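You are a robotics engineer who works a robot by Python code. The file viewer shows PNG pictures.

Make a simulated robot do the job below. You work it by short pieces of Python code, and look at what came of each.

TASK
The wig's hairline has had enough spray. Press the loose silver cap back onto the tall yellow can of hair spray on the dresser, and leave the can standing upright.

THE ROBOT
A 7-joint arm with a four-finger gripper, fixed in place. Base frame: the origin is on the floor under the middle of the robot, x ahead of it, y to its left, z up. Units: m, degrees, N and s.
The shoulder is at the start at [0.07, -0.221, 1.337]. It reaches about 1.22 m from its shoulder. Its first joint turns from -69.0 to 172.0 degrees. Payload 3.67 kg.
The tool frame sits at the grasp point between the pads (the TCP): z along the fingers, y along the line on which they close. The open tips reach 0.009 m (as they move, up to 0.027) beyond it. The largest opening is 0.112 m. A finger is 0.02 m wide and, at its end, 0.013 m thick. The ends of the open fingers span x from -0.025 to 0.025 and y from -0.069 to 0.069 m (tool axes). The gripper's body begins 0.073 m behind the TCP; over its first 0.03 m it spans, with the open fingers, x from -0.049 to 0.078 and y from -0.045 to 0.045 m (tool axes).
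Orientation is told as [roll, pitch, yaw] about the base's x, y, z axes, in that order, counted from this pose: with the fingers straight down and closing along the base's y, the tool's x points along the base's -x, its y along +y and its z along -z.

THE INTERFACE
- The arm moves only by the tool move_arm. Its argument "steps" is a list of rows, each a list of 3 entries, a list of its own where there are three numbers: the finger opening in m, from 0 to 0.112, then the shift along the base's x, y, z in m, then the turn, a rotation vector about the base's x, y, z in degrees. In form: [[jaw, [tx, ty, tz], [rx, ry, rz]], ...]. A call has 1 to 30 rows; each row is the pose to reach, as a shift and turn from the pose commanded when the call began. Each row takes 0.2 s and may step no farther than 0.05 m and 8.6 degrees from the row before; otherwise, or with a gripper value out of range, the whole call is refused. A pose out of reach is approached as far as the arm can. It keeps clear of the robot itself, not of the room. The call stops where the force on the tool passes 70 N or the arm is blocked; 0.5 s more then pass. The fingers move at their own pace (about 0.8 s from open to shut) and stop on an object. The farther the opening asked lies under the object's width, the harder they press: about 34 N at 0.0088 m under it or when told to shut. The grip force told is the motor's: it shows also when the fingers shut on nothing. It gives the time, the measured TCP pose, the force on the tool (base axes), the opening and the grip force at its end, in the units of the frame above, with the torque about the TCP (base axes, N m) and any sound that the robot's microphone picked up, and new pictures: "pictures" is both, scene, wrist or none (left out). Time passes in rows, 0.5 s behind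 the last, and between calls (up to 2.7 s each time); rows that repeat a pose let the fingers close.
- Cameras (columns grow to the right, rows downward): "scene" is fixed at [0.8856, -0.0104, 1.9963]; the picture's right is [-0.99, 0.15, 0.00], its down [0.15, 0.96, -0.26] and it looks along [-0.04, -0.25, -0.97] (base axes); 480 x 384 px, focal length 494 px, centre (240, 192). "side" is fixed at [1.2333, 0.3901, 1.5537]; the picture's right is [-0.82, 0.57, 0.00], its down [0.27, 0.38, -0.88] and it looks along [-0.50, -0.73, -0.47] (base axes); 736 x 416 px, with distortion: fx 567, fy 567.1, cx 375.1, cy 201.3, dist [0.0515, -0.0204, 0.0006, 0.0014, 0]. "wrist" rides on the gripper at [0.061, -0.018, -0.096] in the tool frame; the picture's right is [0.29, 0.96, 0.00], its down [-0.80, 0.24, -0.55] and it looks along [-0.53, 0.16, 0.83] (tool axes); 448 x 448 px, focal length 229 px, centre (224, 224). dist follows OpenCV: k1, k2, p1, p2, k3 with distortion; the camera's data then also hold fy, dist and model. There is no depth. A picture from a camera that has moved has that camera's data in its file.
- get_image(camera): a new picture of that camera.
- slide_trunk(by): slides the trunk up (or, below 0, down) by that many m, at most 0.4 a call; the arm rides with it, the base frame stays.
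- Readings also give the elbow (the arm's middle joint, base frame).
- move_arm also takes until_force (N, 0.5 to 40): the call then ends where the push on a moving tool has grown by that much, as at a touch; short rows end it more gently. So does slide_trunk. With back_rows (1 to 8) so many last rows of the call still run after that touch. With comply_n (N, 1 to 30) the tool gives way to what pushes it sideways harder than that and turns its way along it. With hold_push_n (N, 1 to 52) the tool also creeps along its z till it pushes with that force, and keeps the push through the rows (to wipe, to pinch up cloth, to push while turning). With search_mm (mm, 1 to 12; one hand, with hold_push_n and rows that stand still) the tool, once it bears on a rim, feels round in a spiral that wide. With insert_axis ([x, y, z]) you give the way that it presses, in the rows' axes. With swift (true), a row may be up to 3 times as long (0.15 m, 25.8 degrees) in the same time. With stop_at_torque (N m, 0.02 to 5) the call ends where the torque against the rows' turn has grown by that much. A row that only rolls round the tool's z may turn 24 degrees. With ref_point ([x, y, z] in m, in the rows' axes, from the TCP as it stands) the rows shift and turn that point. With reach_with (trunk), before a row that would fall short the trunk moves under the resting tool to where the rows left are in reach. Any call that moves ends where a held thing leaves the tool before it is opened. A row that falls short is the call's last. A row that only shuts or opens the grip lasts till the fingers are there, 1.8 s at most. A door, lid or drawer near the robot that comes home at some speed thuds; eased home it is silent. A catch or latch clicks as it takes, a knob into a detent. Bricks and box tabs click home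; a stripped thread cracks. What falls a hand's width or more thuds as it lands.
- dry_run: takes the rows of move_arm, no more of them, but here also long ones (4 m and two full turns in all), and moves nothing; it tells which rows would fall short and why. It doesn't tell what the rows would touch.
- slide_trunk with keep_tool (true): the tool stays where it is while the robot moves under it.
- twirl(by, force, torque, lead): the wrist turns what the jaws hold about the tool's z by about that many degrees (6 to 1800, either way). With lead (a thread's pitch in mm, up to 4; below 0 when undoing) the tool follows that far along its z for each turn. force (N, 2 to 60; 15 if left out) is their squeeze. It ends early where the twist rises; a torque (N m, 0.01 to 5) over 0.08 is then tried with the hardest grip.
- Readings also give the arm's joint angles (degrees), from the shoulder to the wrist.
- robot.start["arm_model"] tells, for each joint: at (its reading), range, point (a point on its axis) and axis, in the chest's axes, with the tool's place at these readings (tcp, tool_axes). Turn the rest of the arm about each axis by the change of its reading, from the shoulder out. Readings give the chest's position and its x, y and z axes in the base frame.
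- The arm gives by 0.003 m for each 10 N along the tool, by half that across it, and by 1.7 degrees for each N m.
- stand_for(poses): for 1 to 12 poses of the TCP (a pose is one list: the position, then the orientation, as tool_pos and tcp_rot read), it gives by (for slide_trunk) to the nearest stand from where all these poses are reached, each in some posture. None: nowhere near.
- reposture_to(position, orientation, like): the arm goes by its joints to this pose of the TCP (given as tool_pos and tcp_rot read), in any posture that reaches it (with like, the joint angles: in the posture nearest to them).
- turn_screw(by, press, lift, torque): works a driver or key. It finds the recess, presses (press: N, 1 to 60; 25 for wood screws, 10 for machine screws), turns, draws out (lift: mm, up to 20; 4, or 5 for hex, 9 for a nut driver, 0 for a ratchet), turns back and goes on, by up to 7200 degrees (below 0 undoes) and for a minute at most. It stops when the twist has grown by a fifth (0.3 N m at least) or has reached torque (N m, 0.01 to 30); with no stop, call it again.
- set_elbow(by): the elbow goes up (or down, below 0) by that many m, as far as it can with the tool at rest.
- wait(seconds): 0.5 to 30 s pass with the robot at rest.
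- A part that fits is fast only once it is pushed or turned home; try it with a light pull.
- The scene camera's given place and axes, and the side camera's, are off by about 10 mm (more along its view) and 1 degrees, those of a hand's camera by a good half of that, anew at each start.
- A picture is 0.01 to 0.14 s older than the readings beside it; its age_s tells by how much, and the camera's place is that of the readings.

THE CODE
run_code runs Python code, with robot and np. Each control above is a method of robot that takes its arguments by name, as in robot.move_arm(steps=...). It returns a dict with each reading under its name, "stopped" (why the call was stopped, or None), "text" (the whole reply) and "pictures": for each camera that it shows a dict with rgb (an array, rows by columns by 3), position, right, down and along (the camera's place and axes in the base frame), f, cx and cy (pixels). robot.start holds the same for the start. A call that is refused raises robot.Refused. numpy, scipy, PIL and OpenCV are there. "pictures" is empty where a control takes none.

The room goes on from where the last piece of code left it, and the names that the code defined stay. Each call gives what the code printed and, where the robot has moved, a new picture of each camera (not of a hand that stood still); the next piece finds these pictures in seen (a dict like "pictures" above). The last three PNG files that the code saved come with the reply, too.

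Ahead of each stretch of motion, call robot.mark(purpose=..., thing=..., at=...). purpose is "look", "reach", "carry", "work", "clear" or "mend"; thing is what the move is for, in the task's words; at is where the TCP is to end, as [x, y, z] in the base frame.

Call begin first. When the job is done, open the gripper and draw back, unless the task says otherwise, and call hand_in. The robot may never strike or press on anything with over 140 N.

Request:
begin()

```text
The code runs in /workdir/runs/start0.
t: 0.0
tool_pos: [0.5827, -0.3933, 1.3253]
tcp_rot: [0.0, 0.0, 0.0]
contact_force: [0.4, -0.9, 0.3]
moment: [0.01, 0.0, -0.03]
finger_gap: 0.1119
gripper_force: 0.0
joint angles: [163.0, -6.9, -26.3, 117.8, 17.4, -50.9, -34.9]
elbow: [0.2569, -0.1755, 1.825]
trunk travel left (down, up): [-0.785, 0.055]
chest position: [0.0, -0.0003, 1.3374]
chest axes: [[1.0, -0.0002, -0.0001], [0.0002, 1.0, 0.0003], [0.0001, -0.0003, 1.0]]
at 0 s; pictures: scene, wrist, side
```

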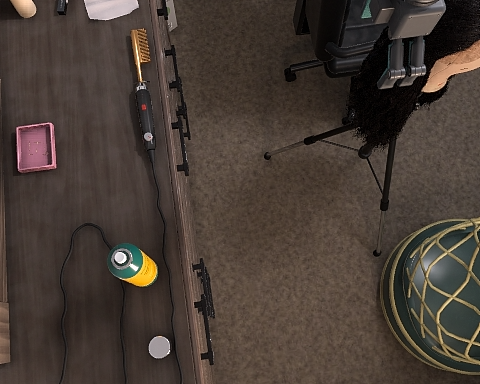

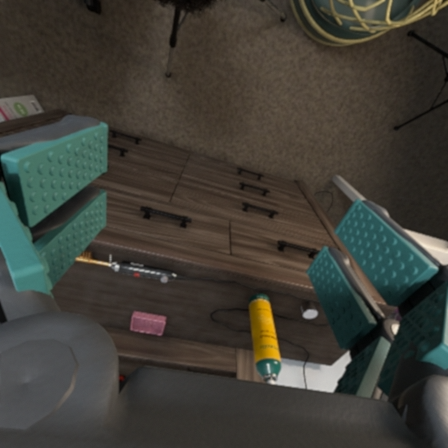

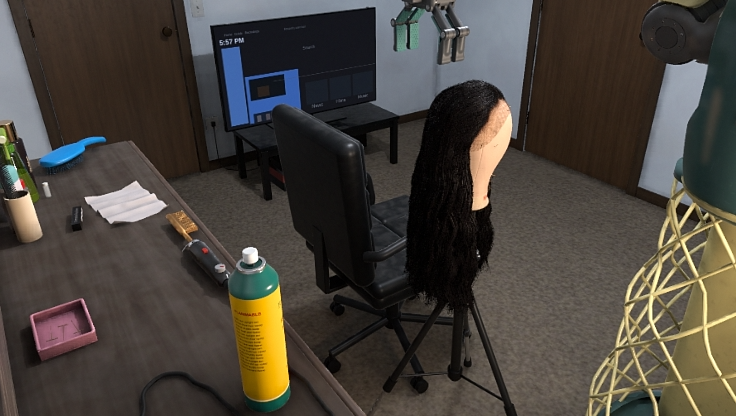

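```python
from PIL import Image
import cv2, os
S=robot.start
print({k:v for k,v in S.items() if k not in('pictures','text')})
for n,p in S['pictures'].items():
    print(n,{k:v for k,v in p.items() if k!='rgb'})
def crop(p,box,s,name):
    im=Image.fromarray(np.asarray(p['rgb']).astype(np.uint8)).crop(box)
    im=im.resize((im.width*s,im.height*s),Image.BICUBIC); im.save(name)
P=S['pictures']
crop(P['scene'],(90,225,210,375),7,'a.png')
crop(P['side'],(200,230,330,416),5,'b.png')
crop(P['wrist'],(230,275,340,395),8,'c.png')
```

```text
{'stopped': None, 't': 0.0, 'tool_pos': [0.5827, -0.3933, 1.3253], 'tcp_rot': [0.0, 0.0, 0.0], 'contact_force': [0.4, -0.9, 0.3], 'moment': [0.01, 0.0, -0.03], 'finger_gap': 0.1119, 'gripper_force': 0.0, 'joint angles': [163.0, -6.9, -26.3, 117.8, 17.4, -50.9, -34.9], 'elbow': [0.2569, -0.1755, 1.825], 'trunk travel left (down, up)': [-0.785, 0.055], 'chest position': [0.0, -0.0003, 1.3374], 'chest axes': [[1.0, -0.0002, -0.0001], [0.0002, 1.0, 0.0003], [0.0001, -0.0003, 1.0]], 'arm_model': {'at': [162.98, -6.87, -26.26, 117.83, 17.41, -50.89, -34.92], 'range': [[-66.0, 170.0], [-23.0, 147.0], [-147.0, 147.0], [2.0, 144.0], [-164.0, 164.0], [-115.0, 115.0], [-172.0, 172.0]], 'point': [[0.0698, -0.1358, 0.0001], [0.0698, -0.2211, 0.0002], [0.1151, -0.2024, 0.1483], [0.2528, -0.1748, 0.4861], [0.3748, -0.2467, 0.4163], [0.5826, -0.3917, 0.2105], [0.5826, -0.3917, 0.1555]], 'axis': [[0.0, -1.0, 0.0003], [0.9562, -0.0001, -0.2926], [0.2905, 0.1199, 0.9493], [0.3916, 0.8903, -0.2323], [0.6364, -0.4444, -0.6304], [-0.5725, -0.8199, 0.0001], [0.0003, -0.0003, -1.0]], 'slides': [False, False, False, False, False, False, False], 'tcp': [0.5826, -0.3918, -0.011], 'tool_axes': [[-1.0, 0.0001, -0.0003], [0.0001, 1.0, -0.0003], [0.0003, -0.0003, -1.0]]}}
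scene {'position': array([ 0.8856, -0.0104,  1.9963]), 'right': array([-0.9886,  0.1503,  0.    ]), 'down': array([ 0.1453,  0.9555, -0.2568]), 'along': array([-0.0386, -0.2538, -0.9665]), 'f': 494.1, 'cx': 240.0, 'cy': 192.0, 'age_s': 0.036}
wrist {'position': array([ 0.5214, -0.4105,  1.4215]), 'right': array([-2.887e-01,  9.574e-01,  2.000e-04]), 'down': array([0.7965, 0.24  , 0.555 ]), 'along': array([ 0.5313,  0.1605, -0.8318]), 'f': 228.9, 'cx': 224.0, 'cy': 224.0, 'age_s': 0.041}
side {'position': array([1.2333, 0.3901, 1.5537]), 'right': array([-0.8212,  0.5707,  0.    ]), 'down': array([ 0.2659,  0.3826, -0.8848]), 'along': array([-0.5049, -0.7266, -0.466 ]), 'f': 567.0, 'cx': 375.1, 'cy': 201.3, 'fy': 567.1, 'dist': array([ 0.0515, -0.0204,  0.0006,  0.0014,  0.    ]), 'model': 'radial', 'age_s': 0.032}
at 0 s; pictures: a.png, b.png, c.png
```

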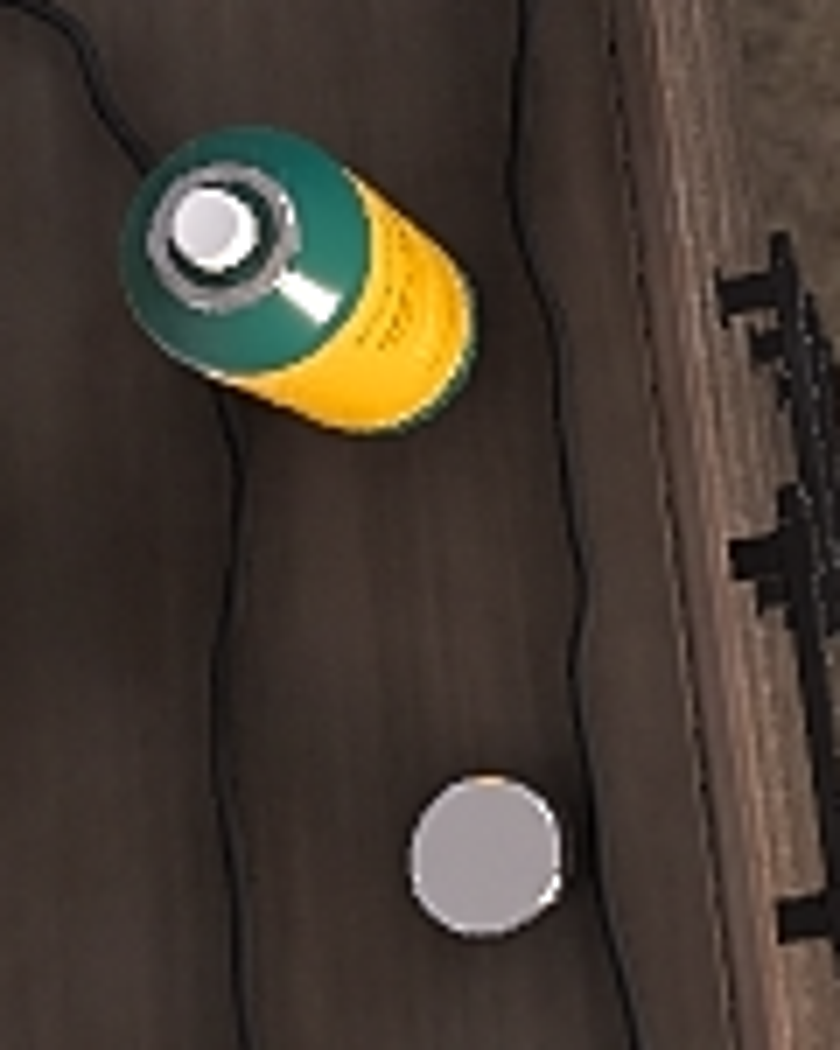

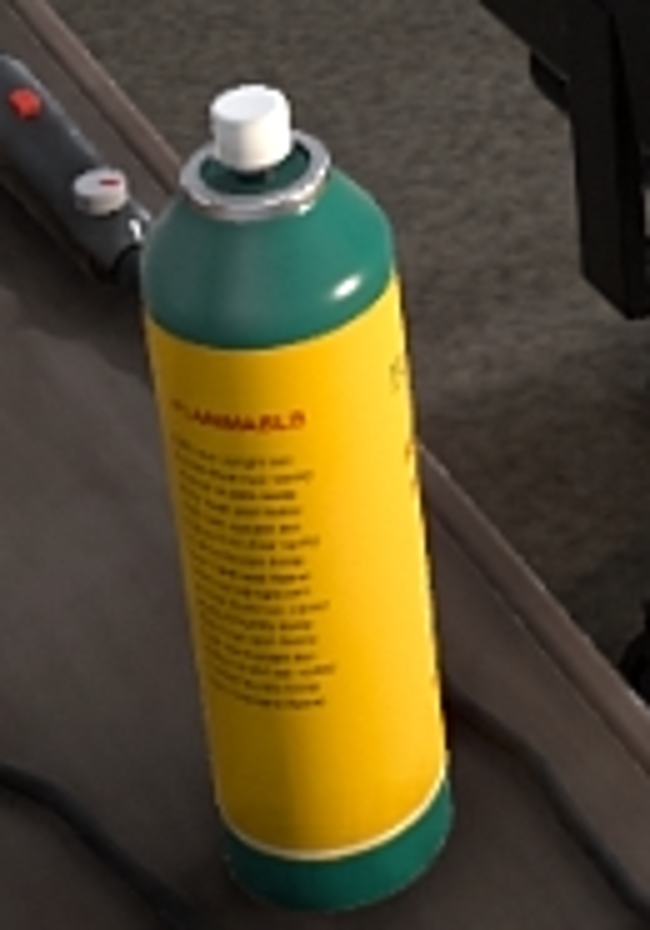

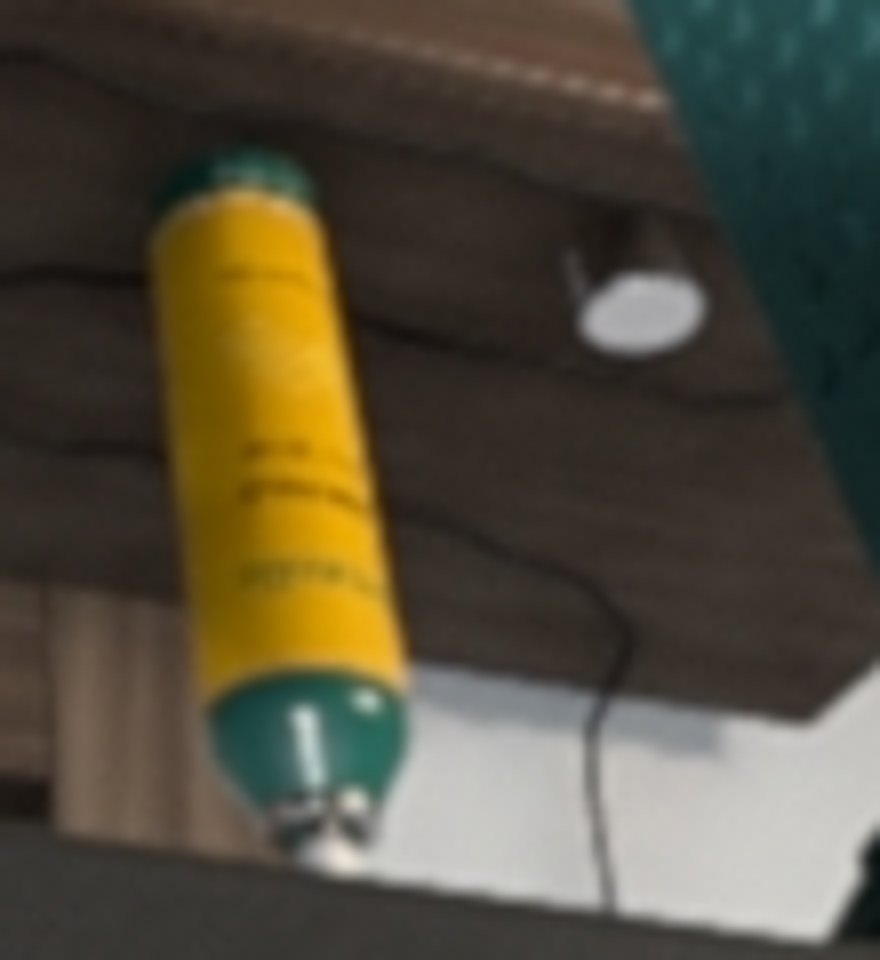

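```python
def ray(p,u,v):
    if 'dist' in p and p.get('dist') is not None:
        K=np.array([[p['f'],0,p['cx']],[0,p.get('fy',p['f']),p['cy']],[0,0,1]])
        x,y=cv2.undistortPoints(np.array([[[u,v]]],float),K,np.array(p['dist'],float))[0,0]
    else:
        x=(u-p['cx'])/p['f'];y=(v-p['cy'])/p['f']
    d=np.array(p['right'])*x+np.array(p['down'])*y+np.array(p['along'])
    return np.array(p['position'],float),d/np.linalg.norm(d)
def proj(p,X):
    X=np.atleast_2d(X)-np.array(p['position'])
    z=X@np.array(p['along']);x=X@np.array(p['right'])/z;y=X@np.array(p['down'])/z
    if p.get('dist') is not None:
        k1,k2,p1,p2,k3=p['dist'];r2=x*x+y*y;k=1+k1*r2+k2*r2**2+k3*r2**3
        x,y=x*k+2*p1*x*y+p2*(r2+2*x*x),y*k+p1*(r2+2*y*y)+2*p2*x*y
    return np.stack([p['cx']+p['f']*x,p['cy']+p.get('fy',p['f'])*y],1)
def tri(rs):
    A=np.zeros((3,3));b=np.zeros(3)
    for o,d in rs:
        M=np.eye(3)-np.outer(d,d);A+=M;b+=M@o
    X=np.linalg.solve(A,b)
    return X,[round(float(np.linalg.norm(np.cross(X-o,d))),4) for o,d in rs]
def atz(r,z):
    o,d=r;return o+d*(z-o[2])/d[2]
np.set_printoptions(precision=4,suppress=True)
sc,sd,wr=P['scene'],P['side'],P['wrist']
noz_sc=ray(sc,90+210/7,225+224/7); noz_sd=ray(sd,200+249/5,230+104/5)
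print('nozzle top',tri([noz_sc,noz_sd]))
rim_sc=ray(sc,90+223/7,225+237/7); rim_sd=ray(sd,200+256/5,230+170/5); rim_w=ray(wr,230+324/8,275+822/8)
print('rim',tri([rim_sc,rim_sd]),tri([rim_sc,rim_sd,rim_w]))
b_sc=ray(sc,90+375/7,225+332/7); b_sd=ray(sd,200+340/5,230+835/5); b_w=ray(wr,230+236/8,275+195/8)
print('base',tri([b_sc,b_sd]),tri([b_sc,b_sd,b_w]))
c_sc=ray(sc,90+486/7,225+855/7);c_w=ray(wr,230+643/8,275+313/8)
X,e=tri([c_sc,c_w]);print('cap top',X,e)
print('cap dia',155/7/494.1*((X-sc['position'])@sc['along']))
X,e=tri([rim_sc,rim_sd]);print('rim dia',150/7/494.1*((X-sc['position'])@sc['along']),'body',245/7/494.1*((X-sc['position'])@sc['along']+.03))
Image.fromarray(sc['rgb']).resize((1440,1152),Image.BICUBIC).save('a.png')
Image.fromarray(sd['rgb']).resize((1472,832),Image.BICUBIC).save('b.png')
Image.fromarray(wr['rgb']).resize((1344,1344),Image.BICUBIC).save('c.png')
```

```text
nozzle top (array([ 1.0503, -0.1346,  1.2114]), [0.0094, 0.0094])
rim (array([ 1.0511, -0.1338,  1.1945]), [0.0097, 0.0097]) (array([ 1.0502, -0.1388,  1.1853]), [0.0114, 0.0103, 0.0045])
base (array([ 1.0527, -0.1308,  0.9929]), [0.0117, 0.0117]) (array([ 1.0496, -0.1388,  0.9734]), [0.0163, 0.0117, 0.0074])
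cap top [1.0417 0.0157 0.9929] [0.0073, 0.0073]
cap dia 0.04289522436649693
rim dia 0.034688320400615855 body 0.05878266588324027
at 0 s; pictures: a.png, b.png, c.png
```

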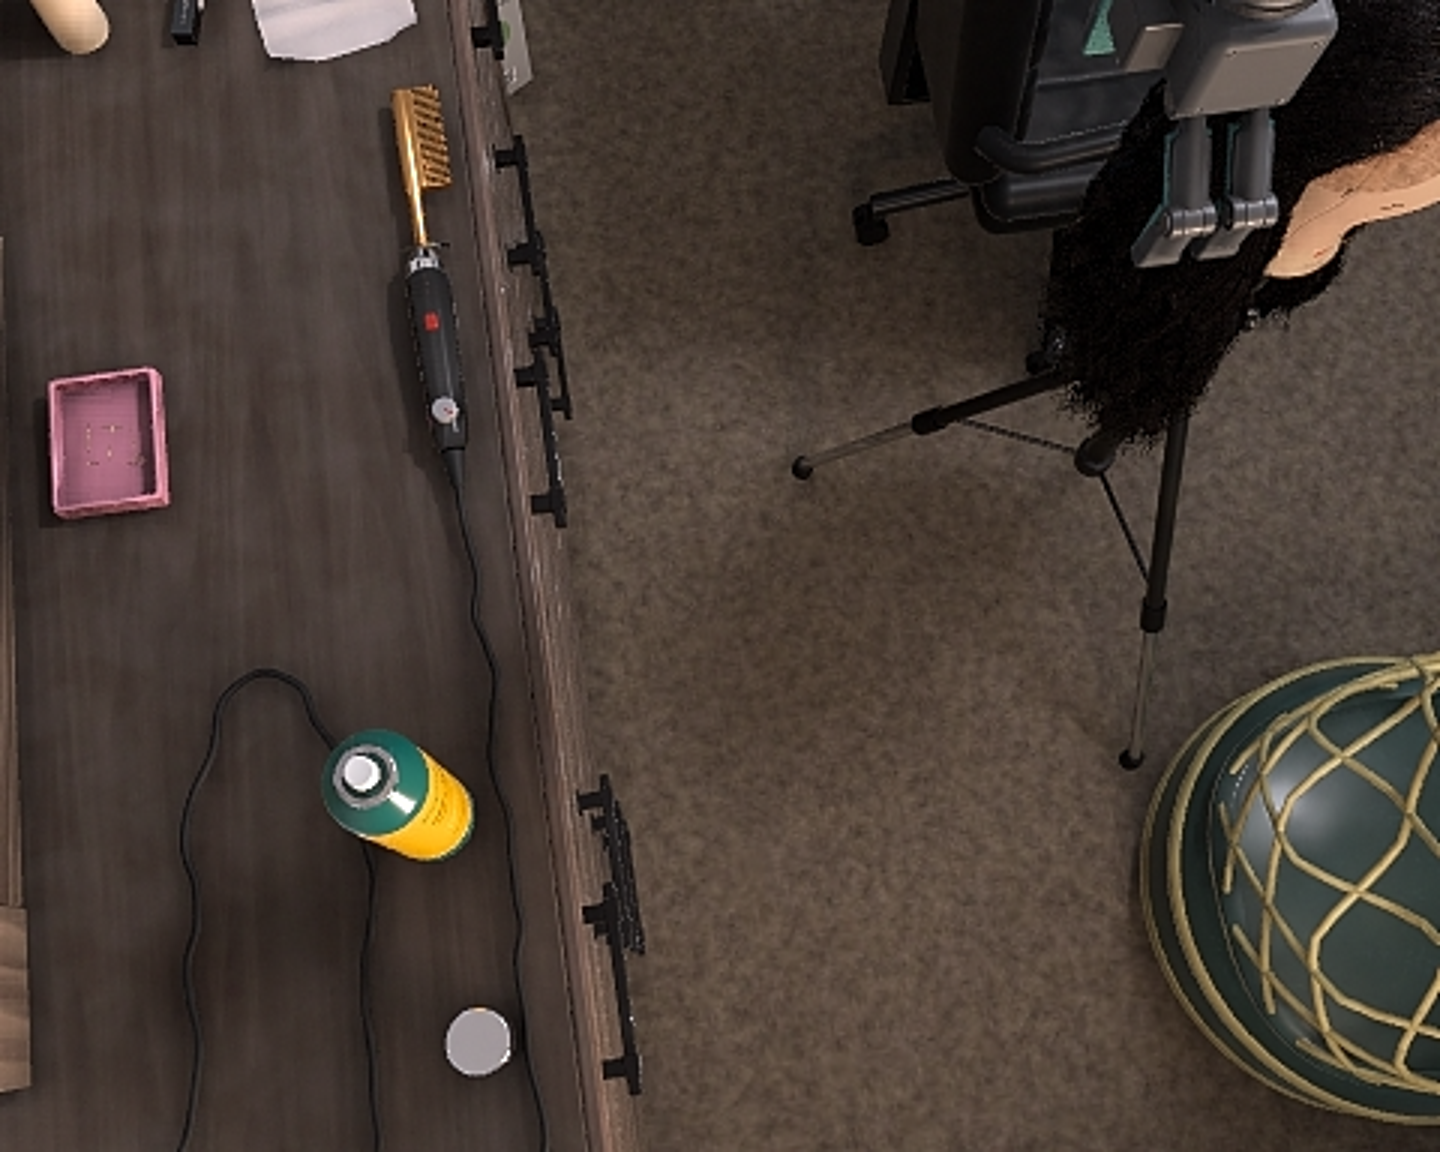

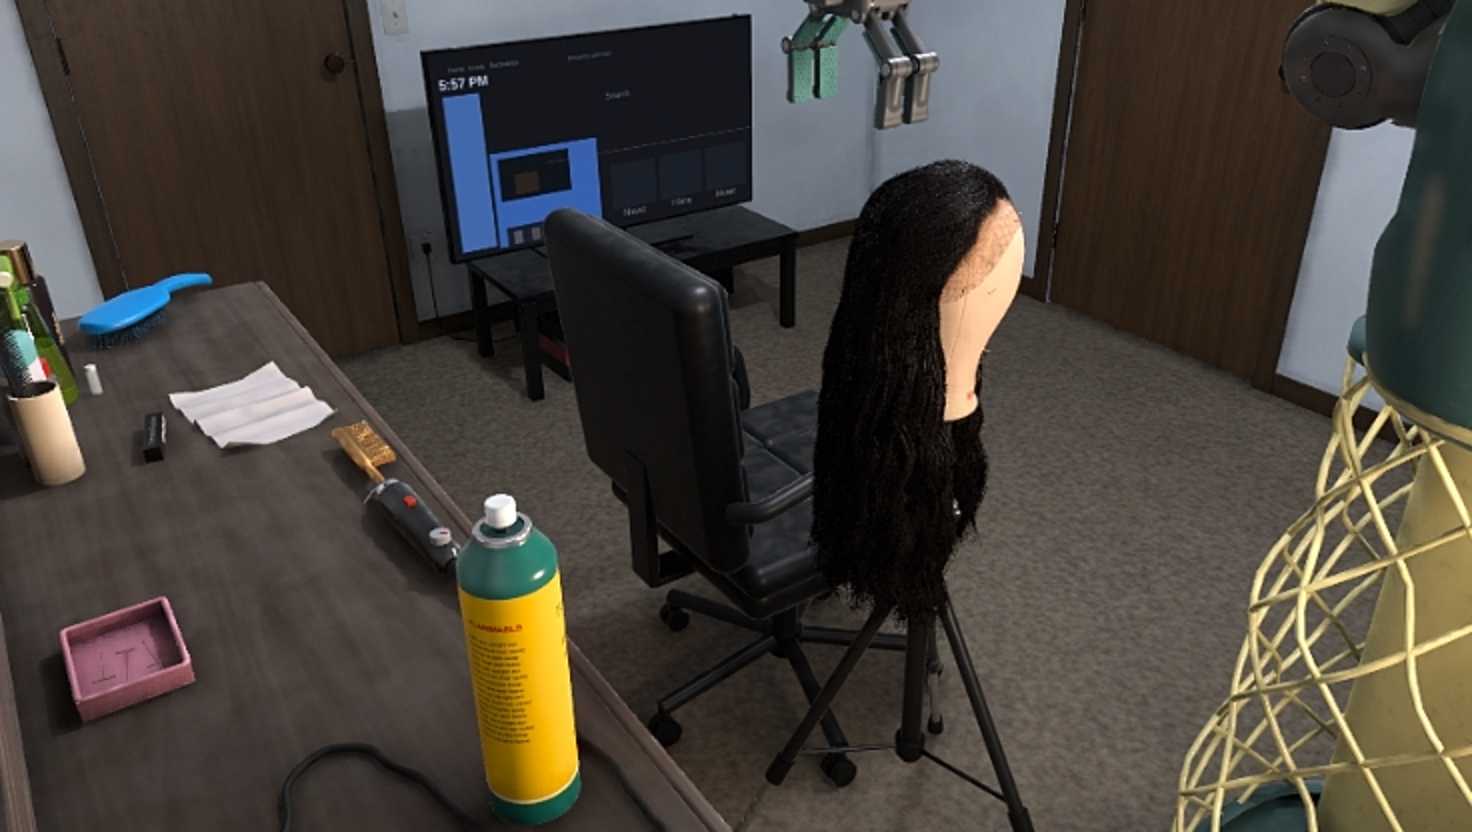

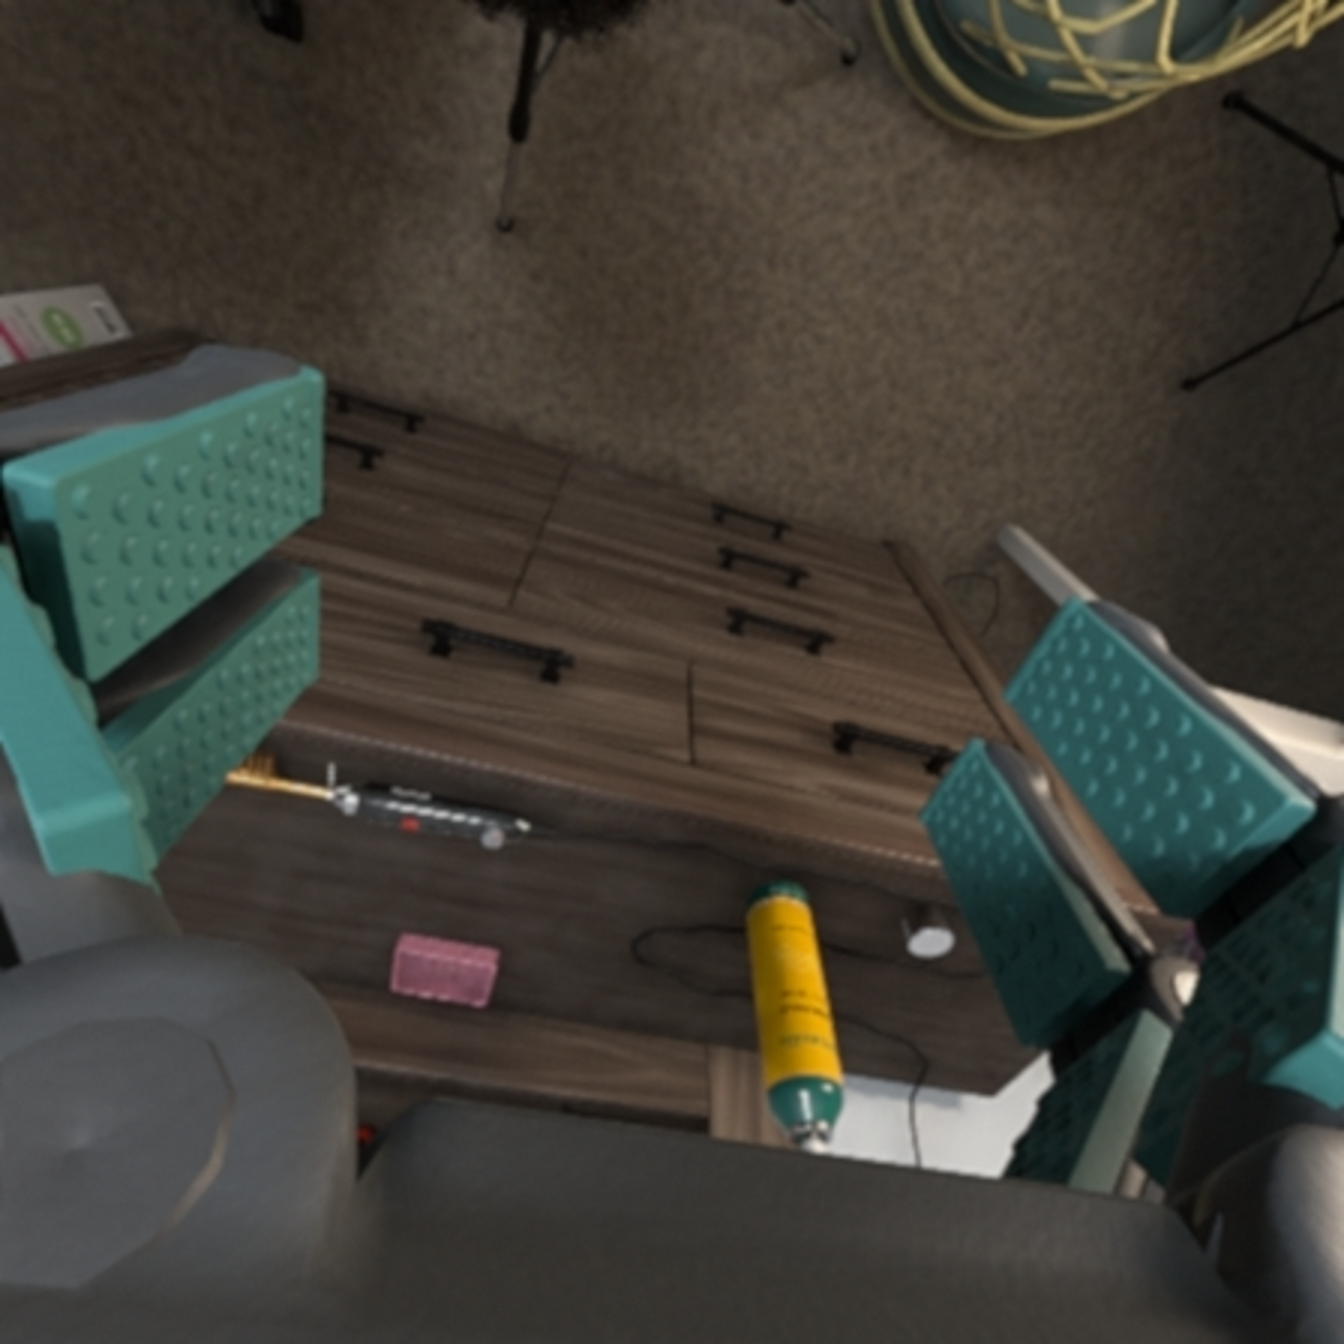

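```python
from scipy.spatial.transform import Rotation as Rot
p0=np.array(S['tool_pos'])
for lean in (0,10,15,20,25,30):
    rows=[[0.08,list(np.array(t)-p0),[0,-lean,0]] for t in ([0.99,0.016,1.10],[1.042,0.016,0.975],[1.042,0.016,1.26],[1.05,-0.138,1.26],[1.05,-0.138,1.19])]
    try:
        r=robot.dry_run(steps=rows);print(lean,r['text'])
    except robot.Refused as e: print(lean,e)
    r=robot.stand_for(poses=[[1.042,0.016,0.975,0,-lean,0],[1.042,0.016,1.26,0,-lean,0],[1.05,-0.138,1.26,0,-lean,0]]);print('  ',r['text'])
print('wig',[atz(ray(sd,475,80),z) for z in(1.2,1.25,1.3)])
print(proj(sd,p0),proj(sc,p0))
```

```text
0 would fall short: row 2, 3, 4 (row 2: the arm is stretched; short by 0.016 m and 0.0 degrees; another posture of the arm reaches the last pose; with reach_with the robot looks for a place from which the rows are in reach)
   by: None
10 every row is in reach
   by: None
15 every row is in reach
   by: None
20 every row is in reach
   by: 0.0
25 every row is in reach
   by: 0.0
30 every row is in reach
   by: 0.0
wig [array([ 0.3339, -0.5125,  1.2   ]), array([ 0.461 , -0.3849,  1.25  ]), array([ 0.5882, -0.2573,  1.3   ])]
[[424.5873  47.8842]] [[397.8061  37.0235]]
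at 0 s; pictures: scene, wrist, side
```

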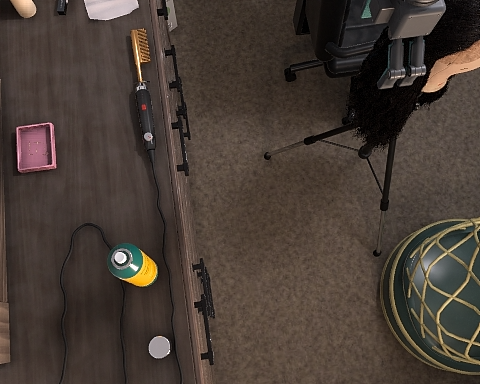

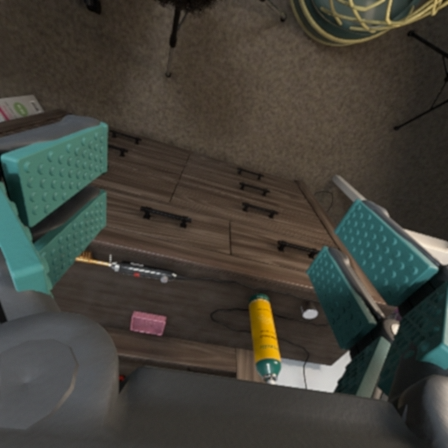

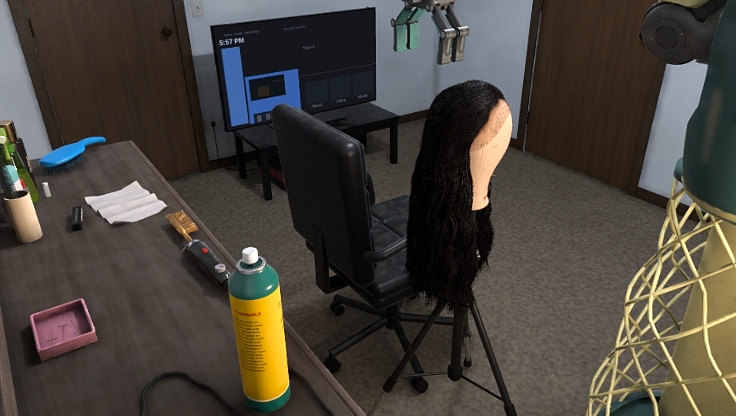

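```python
LOG=[]
cmd={'p':p0.copy(),'R':Rot.identity(),'jaw':0.112}
def bez(pts,n=400):
    pts=np.array(pts,float);t=np.linspace(0,1,n)[:,None]
    from math import comb
    k=len(pts)-1
    return sum(comb(k,i)*(1-t)**(k-i)*t**i*pts[i] for i in range(k+1))
def mkrows(curve,R1,jaw,n):
    s=np.r_[0,np.cumsum(np.linalg.norm(np.diff(curve,axis=0),axis=1))]
    rv=(R1*cmd['R'].inv()).as_rotvec(degrees=True)
    rows=[]
    for i in range(1,n+1):
        u=i/n;e=u*u*(3-2*u)
        q=np.array([np.interp(e*s[-1],s,curve[:,k]) for k in range(3)])
        j=jaw if jaw==cmd['jaw'] else cmd['jaw']+(jaw-cmd['jaw'])*e
        rows.append([float(j),[float(v) for v in q-cmd['p']],[float(v) for v in rv*e]])
    return rows
def run(rows,**kw):
    r=robot.move_arm(steps=rows,**kw)
    if r['stopped'] is None:
        cmd['p']=cmd['p']+np.array(rows[-1][1]);cmd['R']=Rot.from_rotvec(rows[-1][2],degrees=True)*cmd['R']
    cmd['jaw']=rows[-1][0]
    print(r['text']);return r
def snap(r):
    d={'r':r}
    for c in('scene','side','wrist'):
        d[c]=robot.get_image(camera=c)['pictures'][c]
    LOG.append(d);return d
RG=Rot.from_rotvec([0,-20,0],degrees=True)
pre=np.array([1.006,0.016,1.085])
rows=mkrows(bez([p0,[0.76,-0.20,1.335],[0.945,0.016,1.25],pre]),RG,0.08,23)
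d=robot.dry_run(steps=rows);print(d['text'])
if 'every row' in d['text']:
    robot.mark(purpose='reach',thing='silver cap',at=[1.04,0.016,0.99])
    r=run(rows);V1=snap(r)
    Image.fromarray(V1['wrist']['rgb']).resize((1344,1344),Image.BICUBIC).save('c.png')
```

```text
every row is in reach
t: 5.1
tool_pos: [1.006, 0.0164, 1.0853]
tcp_rot: [0.0, -19.7, 0.1]
contact_force: [0.1, -0.4, 0.4]
moment: [-0.01, 0.02, 0.01]
finger_gap: 0.0807
gripper_force: 0.0
joint angles: [118.1, -16.0, 3.4, 62.2, -1.9, -35.7, 17.7]
elbow: [0.5291, -0.0753, 1.5415]
joints allow a turn about the tool's z of: [40.0, -220.0]
trunk travel left (down, up): [-0.785, 0.055]
chest position: [0.0009, 0.0, 1.3381]
chest axes: [[1.0, 0.0, -0.0002], [0.0, 1.0, 0.0002], [0.0002, -0.0002, 1.0]]
at 5 s; pictures: scene, wrist, side, c.png
```

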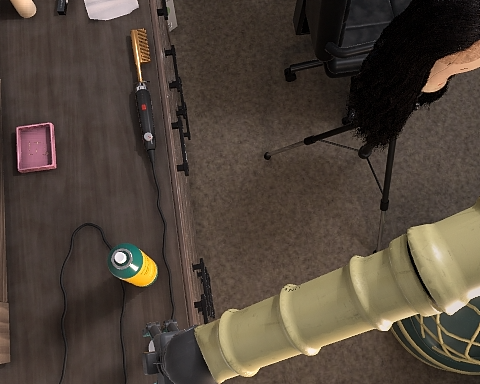

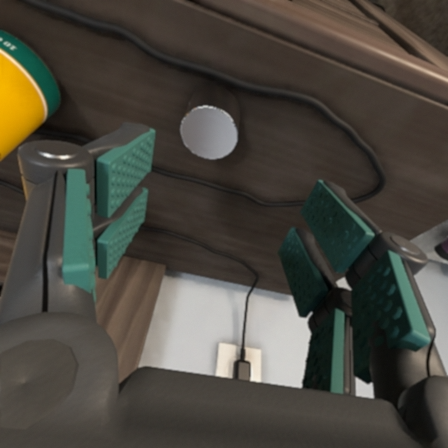

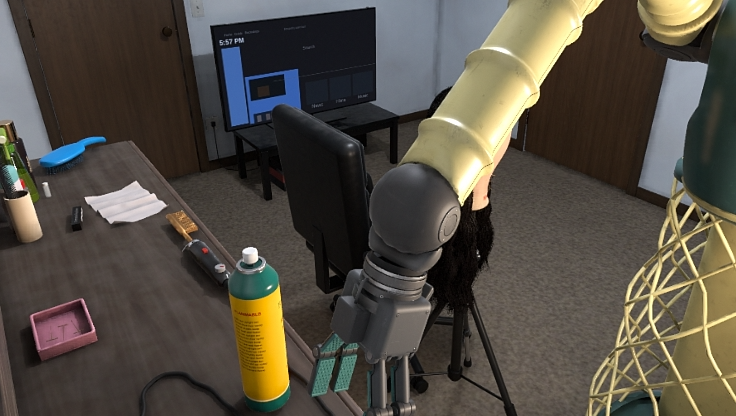

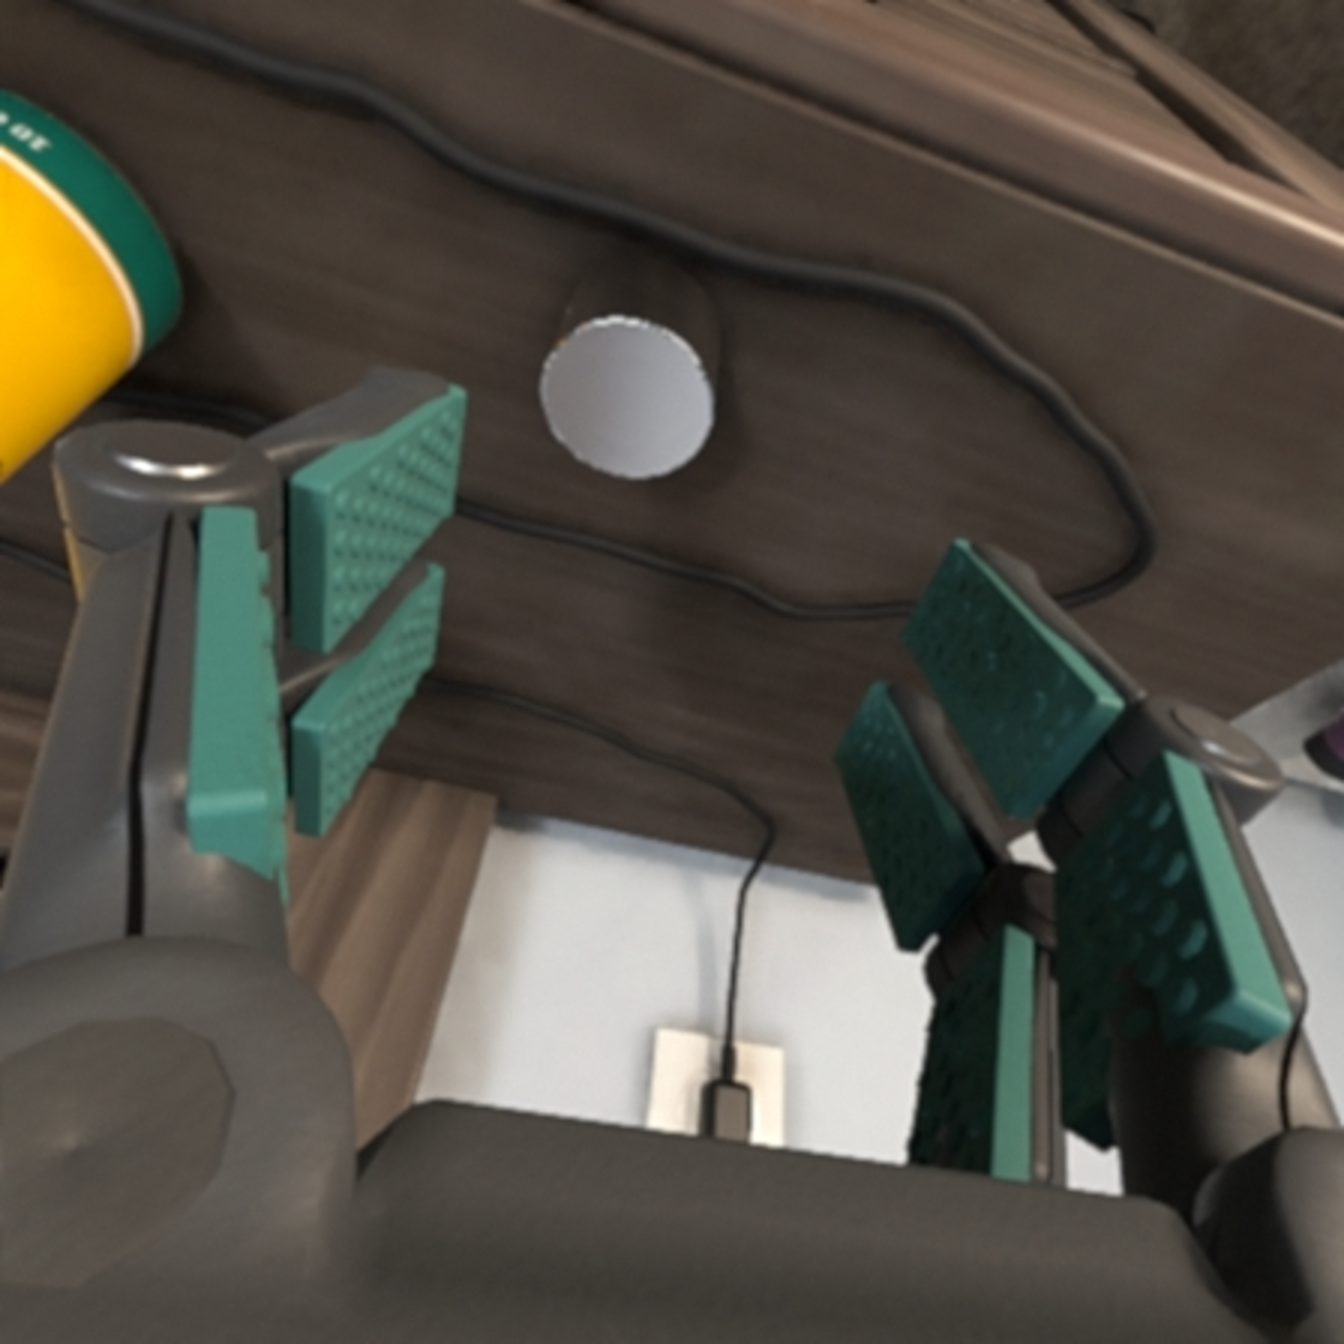

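```python
w1=V1['wrist'];print({k:v for k,v in w1.items() if k!='rgb'})
def avg(cam,n=8):
    ps=[robot.get_image(camera=cam)['pictures'][cam] for _ in range(n)]
    q=dict(ps[-1]);q['rgb']=np.mean([p['rgb'].astype(float) for p in ps],0);return q
def show(p,box,s,name,gain=1,curves=(),gam=1):
    a=np.clip(255*(np.asarray(p['rgb'],float)*gain/255)**gam,0,255).astype(np.uint8)
    im=Image.fromarray(a).crop(box);im=np.array(im.resize((im.width*s,im.height*s),Image.BICUBIC))
    cols=[(255,0,0),(0,255,0),(0,128,255),(255,0,255),(255,255,0),(0,255,255)]
    for i,c in enumerate(curves):
        for u,v in c:
            cv2.circle(im,(int(round((u-box[0])*s)),int(round((v-box[1])*s))),1,cols[i%6],-1)
    Image.fromarray(im).save(name)
def circ(c,r,n=90,R=None):
    a=np.linspace(0,2*np.pi,n,endpoint=False);q=np.stack([r*np.cos(a),r*np.sin(a),0*a],1)
    if R is not None:q=R.apply(q)
    return q+np.array(c)
w1=avg('wrist')
from scipy.ndimage import map_coordinates
def edge(p,c,r0,r1,angs,ch=None):
    g=np.asarray(p['rgb'],float);g=g.mean(2) if ch is None else g@np.array(ch)
    out=[]
    for a in angs:
        rr=np.arange(r0,r1,0.1);u=c[0]+rr*np.cos(a);v=c[1]+rr*np.sin(a)
        f=map_coordinates(g,[v-.5,u-.5],order=3);i=np.argmin(np.gradient(f));out.append((u[i],v[i]))
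    return np.array(out)
E1=edge(w1,(209,132.5),22,36,np.linspace(0,2*np.pi,60,endpoint=False))
def fitc(Q):
    A=np.c_[2*Q[:,0],2*Q[:,1],np.ones(len(Q))];s=np.linalg.lstsq(A,(Q[:,:2]**2).sum(1),rcond=None)[0]
    r=np.sqrt(s[2]+s[0]**2+s[1]**2);return s[:2],r,np.std(np.linalg.norm(Q[:,:2]-s[:2],axis=1))
for z in(0.97,0.98,0.99,1.0,1.01):
    c,rr,e=fitc(np.array([atz(ray(w1,*q),z) for q in E1]));print(z,c,2*rr,e,'scene',atz(c_sc,z)[:2],'w0',atz(c_w,z)[:2])
Es=edge(sc,(90+486/7,225+855/7),8,15,np.linspace(0,2*np.pi,60,endpoint=False))
print(fitc(np.array([atz(ray(sc,*q),0.99) for q in Es])))
show(w1,(160,65,260,175),10,'a.png',gain=2.6)
# finger pad corners in tool frame
def toolR(r): return Rot.from_euler('xyz',r['tcp_rot'],degrees=True)*Rot.from_matrix(np.diag([-1.,1,-1]))
def intool(p,r):
    R=toolR(r).inv();q=dict(p);q['position']=R.apply(np.array(p['position'])-np.array(r['tool_pos']))
    for k in('right','down','along'):q[k]=R.apply(np.array(p[k]))
    return q
wt=intool(w1,V1['r']);print(wt['position'])
for (u,v),s in [((465,390),-1),((455,512),-1),((443,568),-1),((436,662),-1),((328,490),-1),((327,650),-1),((957,541),1),((903,634),1),((873,684),1),((835,757),1)]:
    o,d=ray(wt,u/3,v/3);print(o+d*(s*0.0403-o[1])/d[1])
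```

```text
{'position': array([ 0.9173, -0.0011,  1.1567]), 'right': array([-0.2704,  0.9575, -0.1   ]), 'down': array([0.5616, 0.2413, 0.7915]), 'along': array([ 0.7821,  0.1579, -0.6029]), 'f': 228.9, 'cx': 224.0, 'cy': 224.0, 'age_s': 0.022}
0.97 [ 1.0375 -0.0007] 0.05231323445653614 0.0002855726789009168 scene [1.0505 0.0109] w0 [1.0633 0.0433]
0.98 [ 1.0311 -0.0008] 0.04951124010964451 0.0002702768739249725 scene [1.0489 0.0107] w0 [1.0513 0.0332]
0.99 [ 1.0247 -0.0008] 0.04670924576279539 0.0002549810689490233 scene [1.0473 0.0105] w0 [1.0393 0.0232]
1.0 [ 1.0182 -0.0008] 0.04390725141582535 0.00023968526397307377 scene [1.0457 0.0103] w0 [1.0273 0.0131]
1.01 [ 1.0118 -0.0008] 0.04110525706894761 0.00022438945899713535 scene [1.0441 0.01  ] w0 [1.0153 0.0031]
(array([1.0472, 0.0107]), np.float64(0.021040090211040908), np.float64(0.00038612729114807353))
[ 0.0595 -0.0173 -0.0971]
[ 0.0304 -0.0403  0.0081]
[ 0.0097 -0.0403  0.0118]
[ 0.0009 -0.0403  0.0082]
[-0.0213 -0.0403  0.0121]
[ 0.0318 -0.0403 -0.0392]
[ 0.0145 -0.0403 -0.0386]
[0.0297 0.0403 0.0093]
[0.0108 0.0403 0.0098]
[-0.0011  0.0403  0.0104]
[-0.0191  0.0403  0.0092]
at 5 s; pictures: a.png
```

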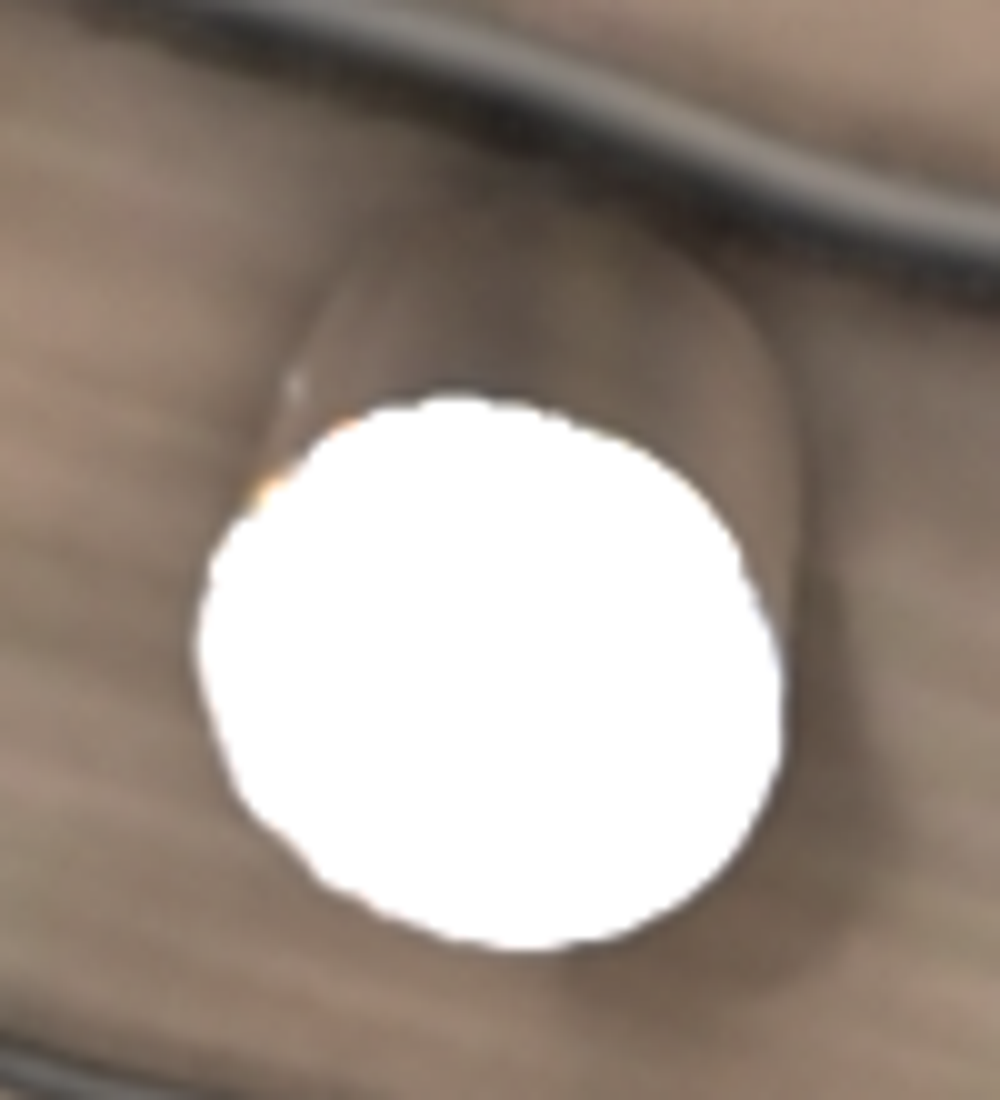

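```python
def tiles(items,name,cols=3,sz=480):
    rows=(len(items)+cols-1)//cols;W=np.zeros((rows*sz,cols*sz,3),np.uint8)
    for i,(p,u,v,h,g) in enumerate(items):
        a=np.clip(np.asarray(p['rgb'],float)*g,0,255).astype(np.uint8)
        t=np.array(Image.fromarray(a).crop((u-h,v-h,u+h,v+h)).resize((sz,sz),Image.BICUBIC))
        cv2.putText(t,f'{u-h},{v-h} x{sz/2/h:g}',(4,16),0,.5,(0,255,0));t[:,0]=255;t[0]=255
        W[i//cols*sz:(i//cols+1)*sz,i%cols*sz:(i%cols+1)*sz]=t
    Image.fromarray(W).save(name)
sd1=avg('side');sc1=avg('scene')
tiles([(sc,36,146,30,1.3),(sd,62,330,40,1.3),(wr,148,323,24,1.3),(sc,146,120,30,1.5),(sd,210,258,24,1.5),(wr,150,275,24,1.5)],'a.png')
tiles([(sd,430,35,48,1.5),(sd1,340,370,40,1.5),(sc,402,70,30,1.5),(sc,320,205,60,2),(sd,440,370,80,2),(wr,225,60,80,2)],'b.png')
AM=S['arm_model']
def fk(r):
    T=np.eye(4)
    for a0,a,pt,ax in zip(AM['at'],r['joint angles'],AM['point'],AM['axis']):
        ax=np.array(ax)/np.linalg.norm(ax);R=Rot.from_rotvec(ax*(a-a0),degrees=True).as_matrix()
        M=np.eye(4);M[:3,:3]=R;M[:3,3]=np.array(pt)-R@np.array(pt);T=T@M
    C=np.array(r['chest axes']).T
    p=np.array(r['chest position'])+C@(T[:3,:3]@np.array(AM['tcp'])+T[:3,3])
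    R=C@T[:3,:3]@np.array(AM['tool_axes']).T
    return p,Rot.from_matrix(R)
D=Rot.from_matrix(np.diag([-1.,1,-1]))
for r_,w_ in((S,wr),(V1['r'],w1)):
    p,R=fk(r_);print(p,(R*D.inv()).as_euler('xyz',degrees=True),R.inv().apply(w_['position']-p),R.inv().apply(w_['along']),R.inv().apply(w_['right']))
    q=intool(w_,r_);print('   ',q['position'],q['along'],q['right'])
print(robot.get_image(camera='wrist')['text'])
```

```text
[ 0.5826 -0.3925  1.3268] [-0.0527 -0.0503 -0.0531] [ 0.0611 -0.0181 -0.0948] [-0.5304  0.1618  0.8321] [ 0.2896  0.9571 -0.0013]
    [ 0.0613 -0.0172 -0.0962] [-0.5313  0.1605  0.8318] [ 0.2887  0.9574 -0.0002]
[1.0065 0.0182 1.0866] [ -0.056  -19.8821   0.1678] [ 0.0601 -0.0192 -0.0963] [-0.5309  0.1564  0.8329] [0.2857 0.9583 0.0021]
    [ 0.0595 -0.0173 -0.0971] [-0.5333  0.1565  0.8313] [0.2867 0.958  0.0036]
taken
at 5 s; pictures: a.png, b.png
```

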